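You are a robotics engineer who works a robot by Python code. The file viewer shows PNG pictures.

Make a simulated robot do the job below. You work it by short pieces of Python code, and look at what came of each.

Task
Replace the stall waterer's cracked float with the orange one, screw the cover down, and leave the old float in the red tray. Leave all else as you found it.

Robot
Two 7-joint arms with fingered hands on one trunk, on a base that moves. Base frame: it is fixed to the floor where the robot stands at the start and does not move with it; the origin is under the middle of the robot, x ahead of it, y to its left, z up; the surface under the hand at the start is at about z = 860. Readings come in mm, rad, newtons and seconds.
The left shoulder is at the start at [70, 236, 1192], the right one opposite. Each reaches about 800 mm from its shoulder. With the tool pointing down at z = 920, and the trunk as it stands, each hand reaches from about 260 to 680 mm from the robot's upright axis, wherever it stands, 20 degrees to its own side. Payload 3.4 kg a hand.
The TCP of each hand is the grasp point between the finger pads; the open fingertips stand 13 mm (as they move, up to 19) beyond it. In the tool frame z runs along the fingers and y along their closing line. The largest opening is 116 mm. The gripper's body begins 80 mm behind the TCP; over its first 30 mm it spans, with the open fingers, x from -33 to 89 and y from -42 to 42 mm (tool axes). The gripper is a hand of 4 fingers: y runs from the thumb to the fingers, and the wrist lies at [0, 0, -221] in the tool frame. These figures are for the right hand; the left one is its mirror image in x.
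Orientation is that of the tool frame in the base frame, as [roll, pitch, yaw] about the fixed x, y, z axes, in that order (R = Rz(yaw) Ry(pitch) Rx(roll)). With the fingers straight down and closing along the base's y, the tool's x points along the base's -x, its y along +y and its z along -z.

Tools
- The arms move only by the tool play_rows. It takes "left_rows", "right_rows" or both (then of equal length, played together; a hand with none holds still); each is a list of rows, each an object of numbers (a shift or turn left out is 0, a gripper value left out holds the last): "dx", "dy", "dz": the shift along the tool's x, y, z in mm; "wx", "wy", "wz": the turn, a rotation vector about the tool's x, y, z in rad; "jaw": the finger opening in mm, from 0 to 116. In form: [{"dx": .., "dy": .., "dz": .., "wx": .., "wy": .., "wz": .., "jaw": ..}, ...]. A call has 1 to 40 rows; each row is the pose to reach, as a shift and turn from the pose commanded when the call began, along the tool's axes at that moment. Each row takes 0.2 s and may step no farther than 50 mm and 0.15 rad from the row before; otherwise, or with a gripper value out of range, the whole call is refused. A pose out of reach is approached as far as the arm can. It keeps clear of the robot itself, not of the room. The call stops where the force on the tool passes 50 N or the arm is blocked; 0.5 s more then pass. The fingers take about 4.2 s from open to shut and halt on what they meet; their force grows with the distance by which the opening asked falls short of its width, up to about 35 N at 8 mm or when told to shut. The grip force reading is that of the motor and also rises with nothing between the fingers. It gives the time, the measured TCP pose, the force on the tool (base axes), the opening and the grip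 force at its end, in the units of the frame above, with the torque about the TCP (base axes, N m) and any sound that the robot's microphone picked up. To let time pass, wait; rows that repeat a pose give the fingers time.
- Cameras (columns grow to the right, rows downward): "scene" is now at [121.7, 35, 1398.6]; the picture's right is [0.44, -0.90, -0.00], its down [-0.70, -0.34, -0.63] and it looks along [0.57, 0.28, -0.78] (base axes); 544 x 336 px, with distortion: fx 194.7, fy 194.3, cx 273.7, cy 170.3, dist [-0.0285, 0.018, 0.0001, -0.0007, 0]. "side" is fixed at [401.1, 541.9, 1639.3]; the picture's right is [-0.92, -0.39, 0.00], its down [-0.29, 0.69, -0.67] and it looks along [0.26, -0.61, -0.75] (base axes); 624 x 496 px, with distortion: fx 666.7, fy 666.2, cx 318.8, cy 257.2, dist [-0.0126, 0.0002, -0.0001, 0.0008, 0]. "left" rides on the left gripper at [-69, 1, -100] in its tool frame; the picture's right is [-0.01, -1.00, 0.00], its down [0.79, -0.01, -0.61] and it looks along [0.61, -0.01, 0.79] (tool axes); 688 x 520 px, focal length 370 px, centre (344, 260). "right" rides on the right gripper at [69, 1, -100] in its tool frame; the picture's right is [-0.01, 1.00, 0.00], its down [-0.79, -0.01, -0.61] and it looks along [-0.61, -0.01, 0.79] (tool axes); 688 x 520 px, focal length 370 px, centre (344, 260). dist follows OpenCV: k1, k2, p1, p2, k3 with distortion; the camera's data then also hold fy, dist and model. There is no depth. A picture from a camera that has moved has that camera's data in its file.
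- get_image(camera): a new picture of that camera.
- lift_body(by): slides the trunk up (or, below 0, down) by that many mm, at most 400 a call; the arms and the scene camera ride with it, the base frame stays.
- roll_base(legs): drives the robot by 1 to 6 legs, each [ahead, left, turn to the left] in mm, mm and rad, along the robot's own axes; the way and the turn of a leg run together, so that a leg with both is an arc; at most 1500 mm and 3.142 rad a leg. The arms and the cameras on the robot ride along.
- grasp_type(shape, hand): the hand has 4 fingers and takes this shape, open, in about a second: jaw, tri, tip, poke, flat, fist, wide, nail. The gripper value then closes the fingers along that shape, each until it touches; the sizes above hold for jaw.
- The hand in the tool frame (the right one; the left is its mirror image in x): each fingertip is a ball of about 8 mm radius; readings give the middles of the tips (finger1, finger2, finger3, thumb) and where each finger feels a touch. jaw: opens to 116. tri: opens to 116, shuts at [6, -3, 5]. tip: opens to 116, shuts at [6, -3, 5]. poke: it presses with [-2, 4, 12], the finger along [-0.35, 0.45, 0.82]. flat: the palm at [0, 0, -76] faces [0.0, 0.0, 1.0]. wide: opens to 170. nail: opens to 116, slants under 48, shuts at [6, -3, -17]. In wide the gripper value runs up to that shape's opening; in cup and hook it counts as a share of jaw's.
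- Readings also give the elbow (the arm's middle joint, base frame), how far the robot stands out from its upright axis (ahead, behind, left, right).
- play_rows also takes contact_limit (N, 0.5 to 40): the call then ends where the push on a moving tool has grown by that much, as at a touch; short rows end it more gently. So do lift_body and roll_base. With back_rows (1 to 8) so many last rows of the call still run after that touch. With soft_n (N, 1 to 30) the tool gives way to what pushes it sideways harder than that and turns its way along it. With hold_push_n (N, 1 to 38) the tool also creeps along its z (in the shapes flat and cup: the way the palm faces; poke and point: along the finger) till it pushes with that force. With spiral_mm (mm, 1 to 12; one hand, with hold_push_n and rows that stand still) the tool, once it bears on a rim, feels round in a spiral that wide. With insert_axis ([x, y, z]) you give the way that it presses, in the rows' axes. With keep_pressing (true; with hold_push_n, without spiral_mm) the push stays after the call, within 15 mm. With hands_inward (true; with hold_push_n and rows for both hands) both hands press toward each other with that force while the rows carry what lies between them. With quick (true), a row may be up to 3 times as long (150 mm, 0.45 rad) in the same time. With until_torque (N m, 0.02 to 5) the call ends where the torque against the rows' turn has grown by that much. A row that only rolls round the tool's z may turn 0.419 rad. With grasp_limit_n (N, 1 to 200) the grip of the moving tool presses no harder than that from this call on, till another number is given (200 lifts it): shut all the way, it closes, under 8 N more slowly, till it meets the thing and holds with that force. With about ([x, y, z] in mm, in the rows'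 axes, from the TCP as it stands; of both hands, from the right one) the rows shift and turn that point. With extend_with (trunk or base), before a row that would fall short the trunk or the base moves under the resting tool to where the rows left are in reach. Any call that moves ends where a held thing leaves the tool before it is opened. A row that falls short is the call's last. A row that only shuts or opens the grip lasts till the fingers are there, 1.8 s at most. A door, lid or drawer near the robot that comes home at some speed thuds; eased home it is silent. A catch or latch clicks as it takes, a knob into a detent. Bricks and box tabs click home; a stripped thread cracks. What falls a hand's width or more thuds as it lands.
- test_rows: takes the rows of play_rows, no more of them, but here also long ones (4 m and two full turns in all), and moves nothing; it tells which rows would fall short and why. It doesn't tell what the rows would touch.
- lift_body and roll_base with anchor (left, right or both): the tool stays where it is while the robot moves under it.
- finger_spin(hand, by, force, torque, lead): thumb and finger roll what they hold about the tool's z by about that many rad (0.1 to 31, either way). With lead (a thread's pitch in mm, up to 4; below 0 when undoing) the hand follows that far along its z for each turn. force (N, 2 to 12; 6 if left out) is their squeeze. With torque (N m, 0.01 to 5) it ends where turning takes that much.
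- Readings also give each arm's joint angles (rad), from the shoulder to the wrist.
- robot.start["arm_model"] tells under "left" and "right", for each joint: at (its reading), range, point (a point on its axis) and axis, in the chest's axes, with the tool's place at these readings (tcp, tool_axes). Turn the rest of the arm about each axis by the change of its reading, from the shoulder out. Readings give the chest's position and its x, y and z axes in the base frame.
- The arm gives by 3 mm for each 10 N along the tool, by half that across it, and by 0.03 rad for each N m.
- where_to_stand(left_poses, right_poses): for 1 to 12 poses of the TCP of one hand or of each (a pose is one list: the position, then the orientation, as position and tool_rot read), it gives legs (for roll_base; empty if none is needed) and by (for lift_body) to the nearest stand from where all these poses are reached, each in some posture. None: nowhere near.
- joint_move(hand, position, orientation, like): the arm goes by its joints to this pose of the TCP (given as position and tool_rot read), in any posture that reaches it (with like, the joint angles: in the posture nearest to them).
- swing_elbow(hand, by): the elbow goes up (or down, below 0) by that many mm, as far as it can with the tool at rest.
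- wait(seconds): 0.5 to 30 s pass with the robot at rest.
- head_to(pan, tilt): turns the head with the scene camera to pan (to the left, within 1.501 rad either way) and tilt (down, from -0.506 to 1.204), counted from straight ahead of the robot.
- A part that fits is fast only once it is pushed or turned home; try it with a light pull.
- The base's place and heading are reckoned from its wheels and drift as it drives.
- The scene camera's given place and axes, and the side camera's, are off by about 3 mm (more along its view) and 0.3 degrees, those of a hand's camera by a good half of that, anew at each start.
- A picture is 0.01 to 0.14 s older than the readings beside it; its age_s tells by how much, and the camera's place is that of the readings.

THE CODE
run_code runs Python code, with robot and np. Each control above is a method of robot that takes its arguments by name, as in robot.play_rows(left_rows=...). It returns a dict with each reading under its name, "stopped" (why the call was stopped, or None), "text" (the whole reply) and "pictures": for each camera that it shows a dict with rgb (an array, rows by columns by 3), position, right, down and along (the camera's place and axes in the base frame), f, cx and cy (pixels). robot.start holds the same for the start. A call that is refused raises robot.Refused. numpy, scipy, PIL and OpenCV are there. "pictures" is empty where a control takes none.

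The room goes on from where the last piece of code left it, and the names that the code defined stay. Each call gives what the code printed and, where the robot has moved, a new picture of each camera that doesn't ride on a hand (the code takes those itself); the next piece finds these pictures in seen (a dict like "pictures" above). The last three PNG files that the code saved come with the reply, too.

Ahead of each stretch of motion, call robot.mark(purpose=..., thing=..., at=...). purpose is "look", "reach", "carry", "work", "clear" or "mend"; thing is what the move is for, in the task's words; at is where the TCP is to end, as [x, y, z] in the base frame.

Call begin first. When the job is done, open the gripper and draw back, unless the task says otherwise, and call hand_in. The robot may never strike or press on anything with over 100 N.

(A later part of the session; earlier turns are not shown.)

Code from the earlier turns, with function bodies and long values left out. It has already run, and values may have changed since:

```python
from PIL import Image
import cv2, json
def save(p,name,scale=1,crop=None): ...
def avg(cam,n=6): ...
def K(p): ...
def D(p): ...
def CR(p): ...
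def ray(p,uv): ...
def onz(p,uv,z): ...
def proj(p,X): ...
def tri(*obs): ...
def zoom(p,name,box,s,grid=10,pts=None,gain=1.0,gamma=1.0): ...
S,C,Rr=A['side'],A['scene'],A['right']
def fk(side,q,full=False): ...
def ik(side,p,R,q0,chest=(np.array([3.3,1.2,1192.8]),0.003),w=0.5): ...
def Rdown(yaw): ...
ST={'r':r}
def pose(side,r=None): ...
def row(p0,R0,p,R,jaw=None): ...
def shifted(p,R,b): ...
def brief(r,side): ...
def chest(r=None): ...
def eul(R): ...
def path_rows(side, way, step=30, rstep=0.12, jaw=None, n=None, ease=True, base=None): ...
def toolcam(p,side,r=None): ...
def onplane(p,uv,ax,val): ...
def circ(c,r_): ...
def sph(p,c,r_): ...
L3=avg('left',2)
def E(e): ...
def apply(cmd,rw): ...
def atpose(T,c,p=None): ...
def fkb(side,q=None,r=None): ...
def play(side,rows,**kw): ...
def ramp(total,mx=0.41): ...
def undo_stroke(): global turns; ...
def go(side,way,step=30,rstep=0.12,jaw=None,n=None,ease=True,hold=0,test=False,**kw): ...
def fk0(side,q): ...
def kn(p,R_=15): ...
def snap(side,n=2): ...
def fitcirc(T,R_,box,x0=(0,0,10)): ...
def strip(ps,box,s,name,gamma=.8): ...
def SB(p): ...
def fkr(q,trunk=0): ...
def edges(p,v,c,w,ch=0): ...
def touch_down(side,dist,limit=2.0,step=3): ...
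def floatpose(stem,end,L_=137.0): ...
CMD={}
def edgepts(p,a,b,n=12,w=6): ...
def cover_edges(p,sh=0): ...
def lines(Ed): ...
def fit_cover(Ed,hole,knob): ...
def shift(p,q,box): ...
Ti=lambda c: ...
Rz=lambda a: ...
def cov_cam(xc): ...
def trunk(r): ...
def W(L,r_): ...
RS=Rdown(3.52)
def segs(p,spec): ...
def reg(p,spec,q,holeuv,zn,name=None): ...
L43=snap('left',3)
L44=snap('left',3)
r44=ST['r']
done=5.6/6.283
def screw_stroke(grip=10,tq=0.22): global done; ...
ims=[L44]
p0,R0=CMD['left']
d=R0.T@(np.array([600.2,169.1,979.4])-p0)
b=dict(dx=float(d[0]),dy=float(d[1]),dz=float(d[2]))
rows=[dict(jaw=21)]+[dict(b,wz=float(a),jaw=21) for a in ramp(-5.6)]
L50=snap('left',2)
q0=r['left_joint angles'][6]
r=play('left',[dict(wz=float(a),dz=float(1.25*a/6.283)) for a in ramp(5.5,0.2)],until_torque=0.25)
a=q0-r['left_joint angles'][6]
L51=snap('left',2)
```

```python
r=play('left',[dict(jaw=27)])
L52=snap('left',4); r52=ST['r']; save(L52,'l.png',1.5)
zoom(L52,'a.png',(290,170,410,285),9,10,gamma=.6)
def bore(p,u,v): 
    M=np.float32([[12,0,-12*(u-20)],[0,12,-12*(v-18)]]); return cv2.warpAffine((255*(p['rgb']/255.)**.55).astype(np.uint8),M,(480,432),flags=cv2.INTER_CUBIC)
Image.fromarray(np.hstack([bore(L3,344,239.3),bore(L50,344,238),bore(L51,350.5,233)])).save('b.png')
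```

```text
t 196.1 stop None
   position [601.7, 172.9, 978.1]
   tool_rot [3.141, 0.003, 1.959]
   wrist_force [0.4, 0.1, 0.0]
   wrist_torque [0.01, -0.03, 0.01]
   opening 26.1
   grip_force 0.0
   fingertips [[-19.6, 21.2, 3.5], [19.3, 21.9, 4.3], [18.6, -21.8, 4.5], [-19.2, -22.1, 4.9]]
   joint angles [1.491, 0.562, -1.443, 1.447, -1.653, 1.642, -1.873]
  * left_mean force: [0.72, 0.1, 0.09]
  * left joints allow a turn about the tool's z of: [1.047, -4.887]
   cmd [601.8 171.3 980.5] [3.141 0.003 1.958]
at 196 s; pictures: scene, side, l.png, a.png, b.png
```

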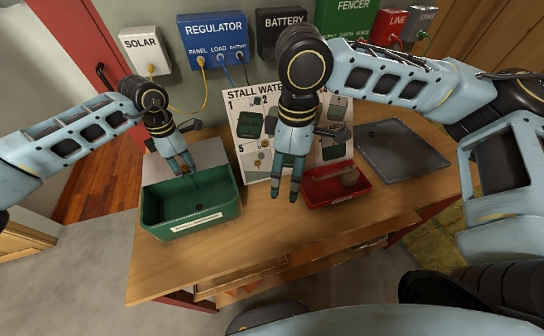

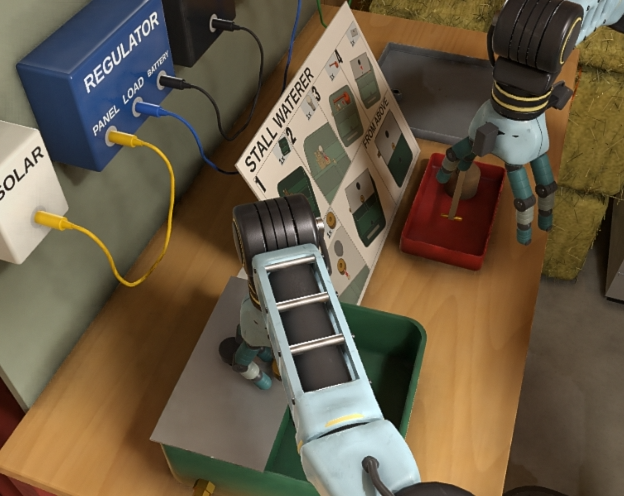

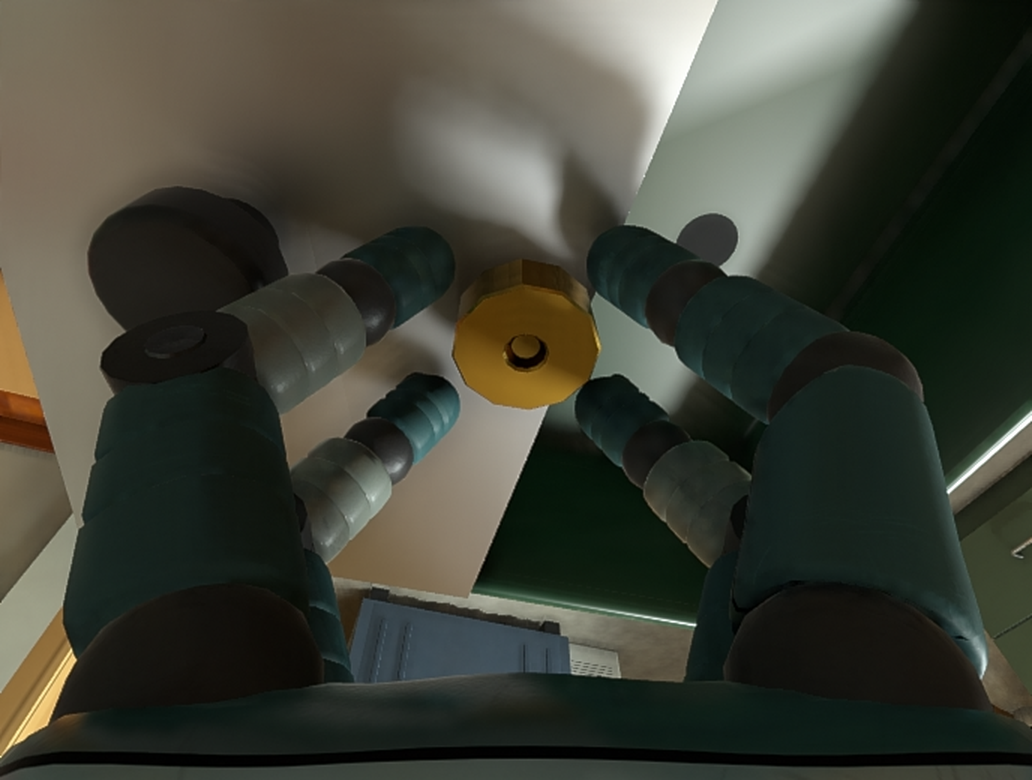

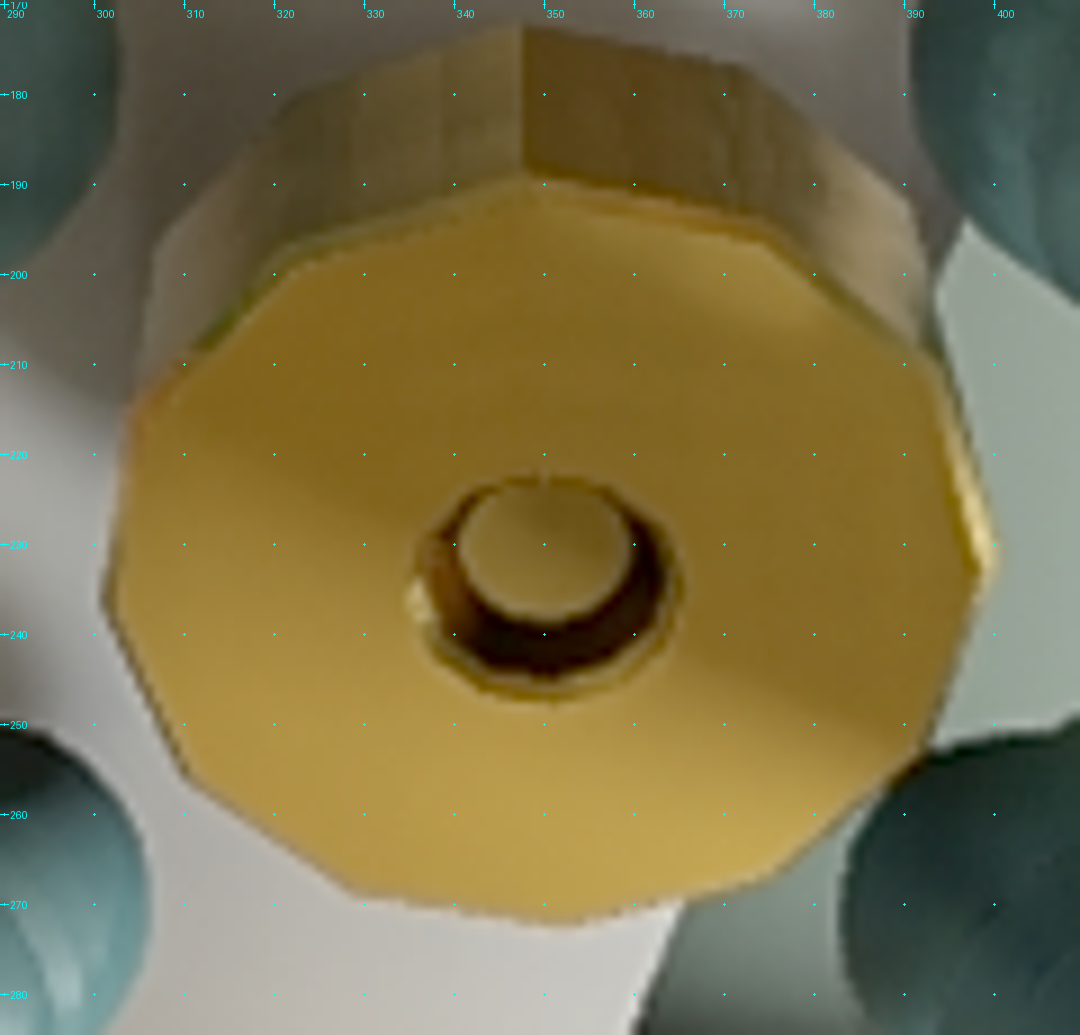

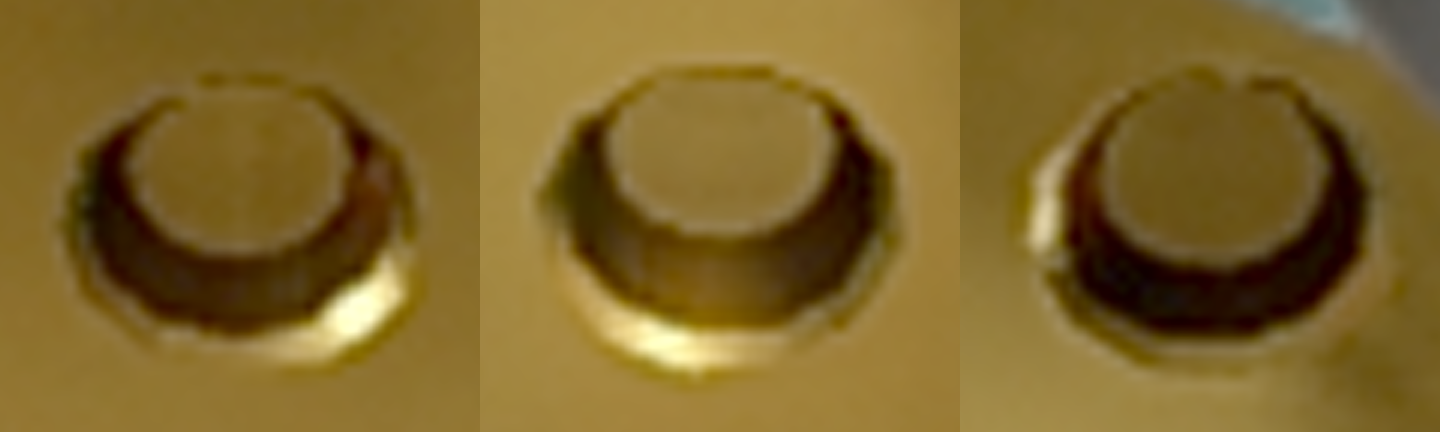

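```python
robot.mark(purpose='clear',thing="cover's thumb nut",at=[420,260,1080])
p,Rq=CMD['left']
rows=path_rows('left',[(p+[0,0,55],Rq),([575,182,1070],Rq),([420,260,1080],Rq)],step=28,base=CMD['left'])
for x in rows: x['jaw']=116 if x['dz']<-45 else 27
print(robot.test_rows(left_rows=rows)['text'])
r=play('left',rows)
SF=avg('side',5); CF=avg('scene',5)
strip([S,SF],(135,265,335,490),4,'a.png'); strip([S,SF],(360,20,540,280),4,'b.png',.7); save(CF,'c.png',2.5)
print([shift(S,SF,b) for b in [(142,428,162,446),(250,460,272,480),(222,268,240,284),(268,350,302,385),(240,100,330,250),(400,235,440,262),(392,89,403,102)]])
print(r['left_opening'],r['right_opening'])
```

```text
every row is in reach
left fingertips at the last pose, as now bent (base frame): [[446.0, 250.0, 1074.0], [432.0, 285.0, 1073.0], [392.0, 268.0, 1073.0], [406.0, 233.0, 1073.0]]
t 198.9 stop None
   position [419.0, 259.9, 1077.7]
   tool_rot [3.138, 0.004, 1.96]
   wrist_force [-0.4, -0.2, 0.8]
   wrist_torque [-0.03, 0.02, 0.03]
   opening 116.2
   grip_force 0.0
   fingertips [[-18.3, 66.2, 4.5], [19.0, 65.4, 4.8], [18.9, -66.0, 4.7], [-19.0, -66.8, 5.0]]
   joint angles [1.581, 1.182, -1.206, 2.265, -1.328, 1.848, -1.63]
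  * left joints allow a turn about the tool's z of: [1.396, -4.538]
   cmd [ 420.  260. 1080.] [3.141 0.003 1.958]
[(0.25, 0.25, 0.995), (0.25, 0.375, 0.993), (-0.125, 0.25, 0.984), (0.0, 0.0, 0.838), (0.0, 0.0, 0.999), (-4.5, -0.75, 0.685), (0.0, 0.0, 0.913)]
116.2 115.2
at 199 s; pictures: scene, side, a.png, b.png, c.png
```

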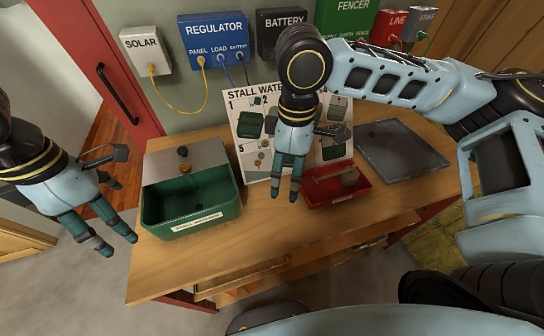

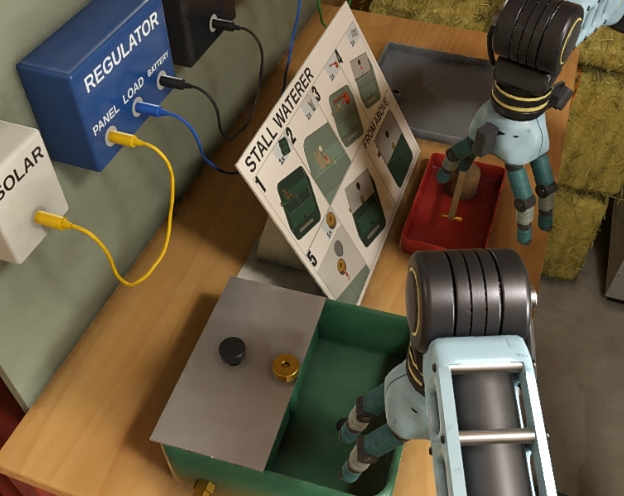

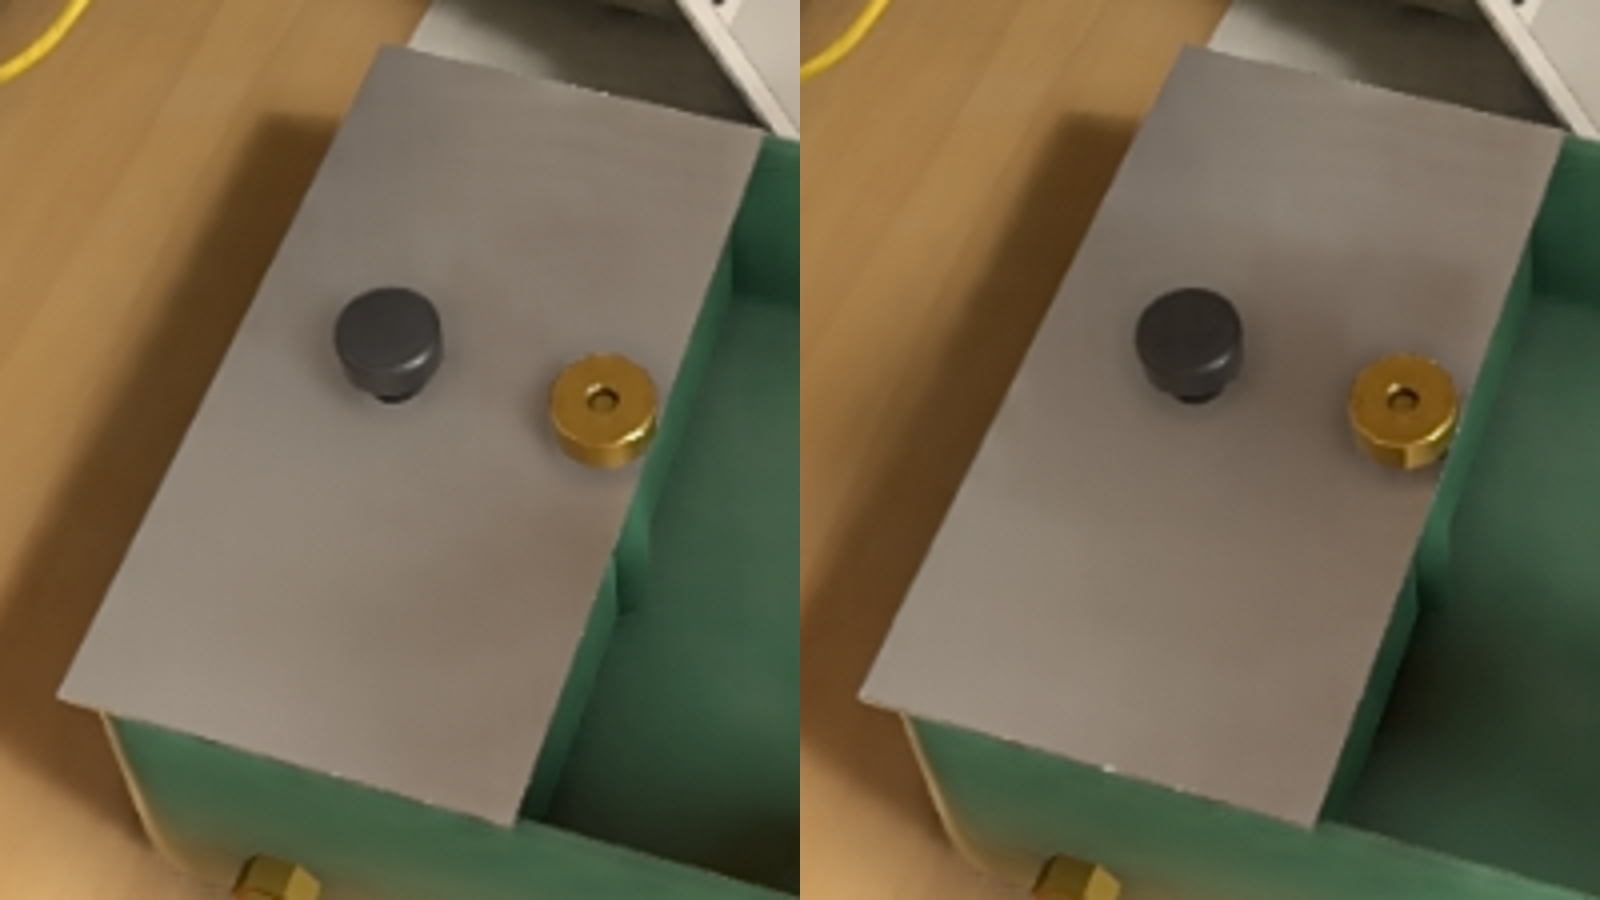

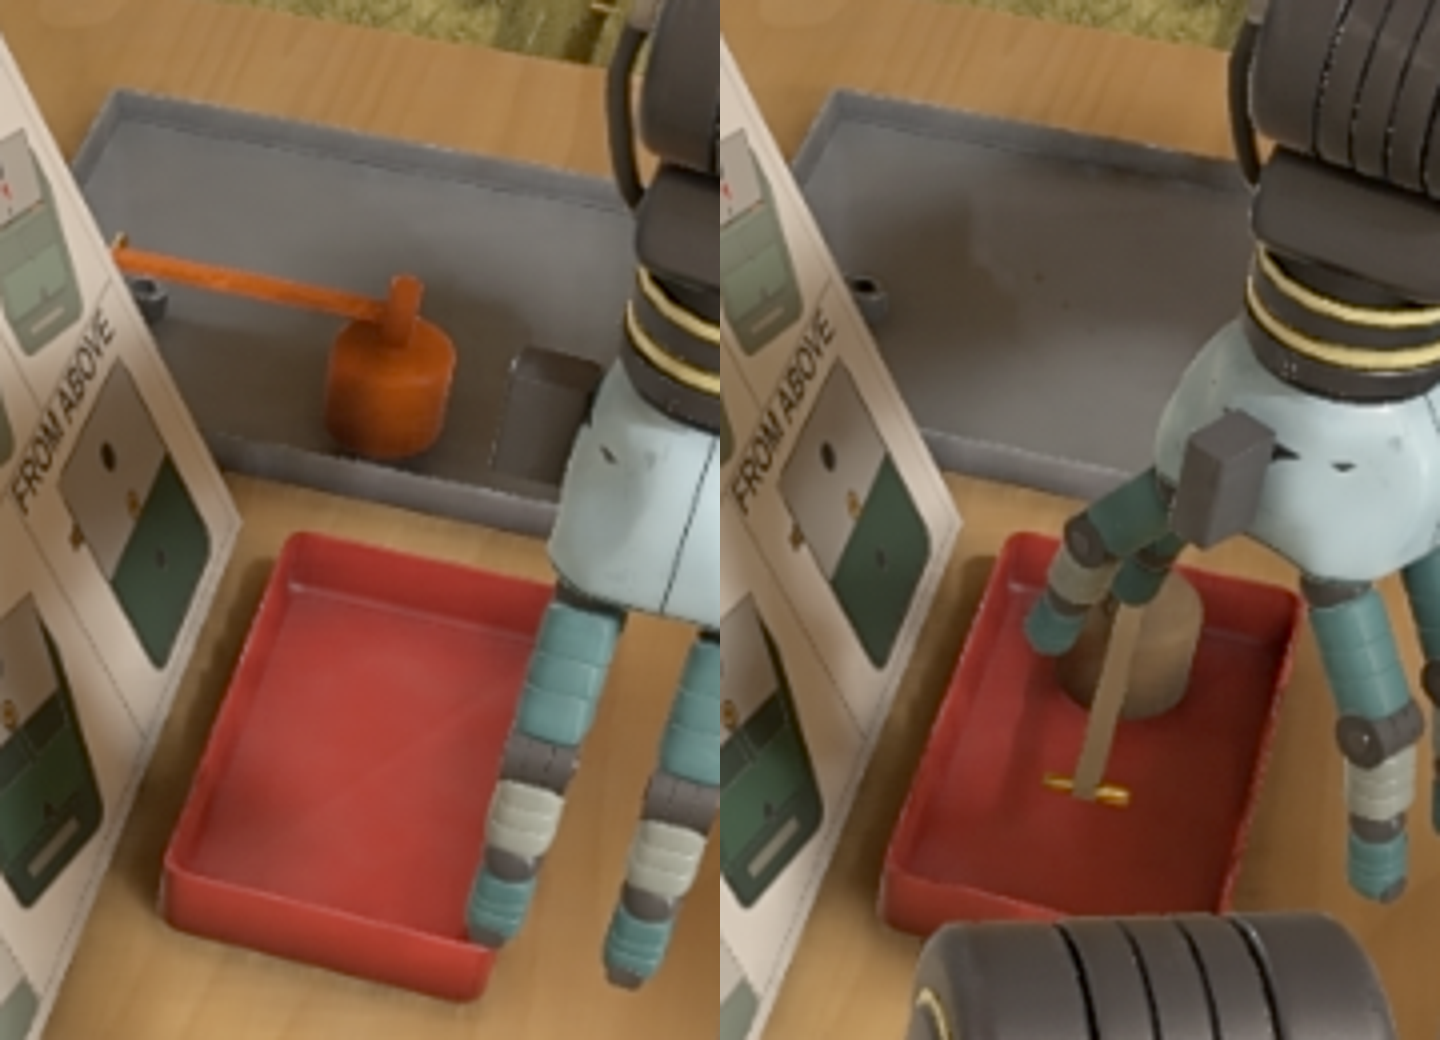

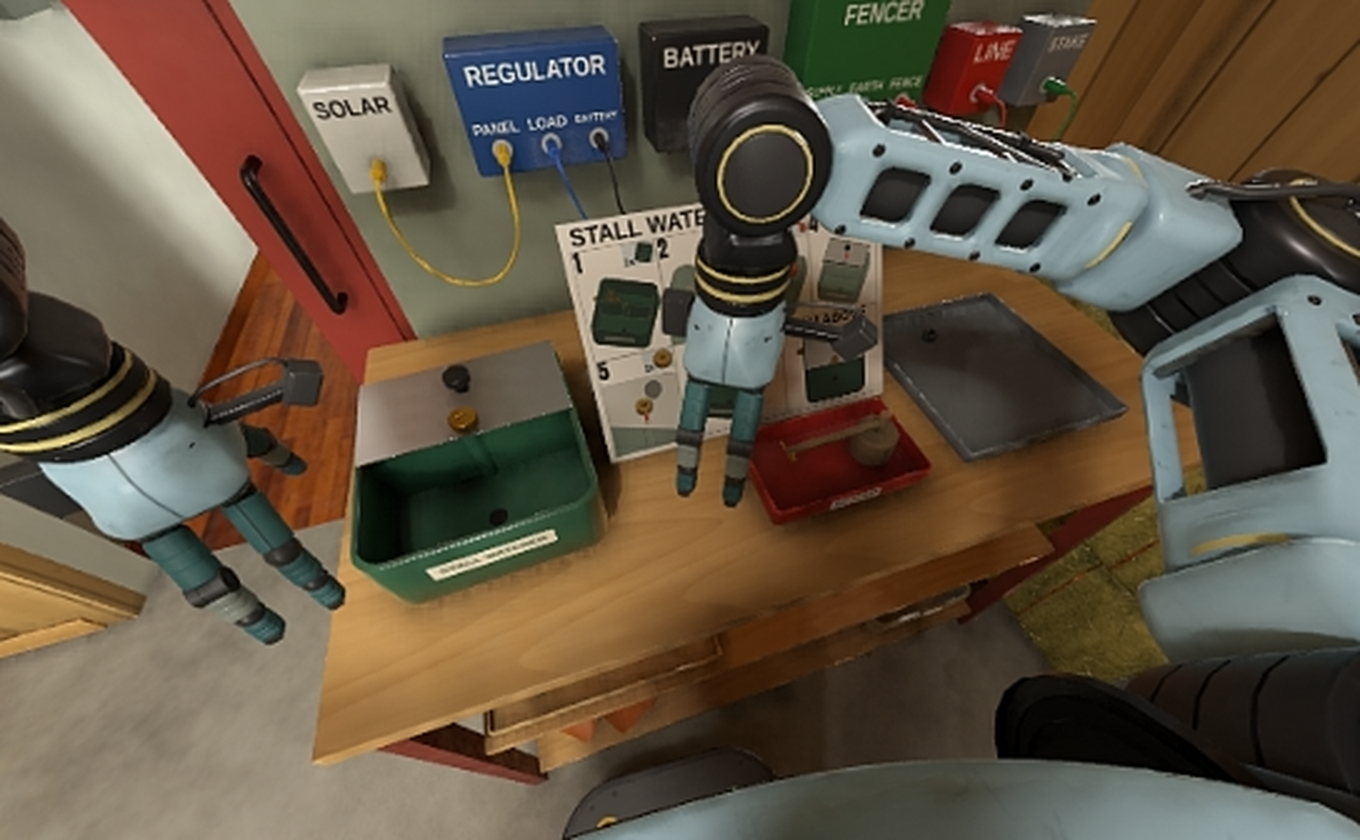

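Request:
hand_in()

```text
Handed in.
```

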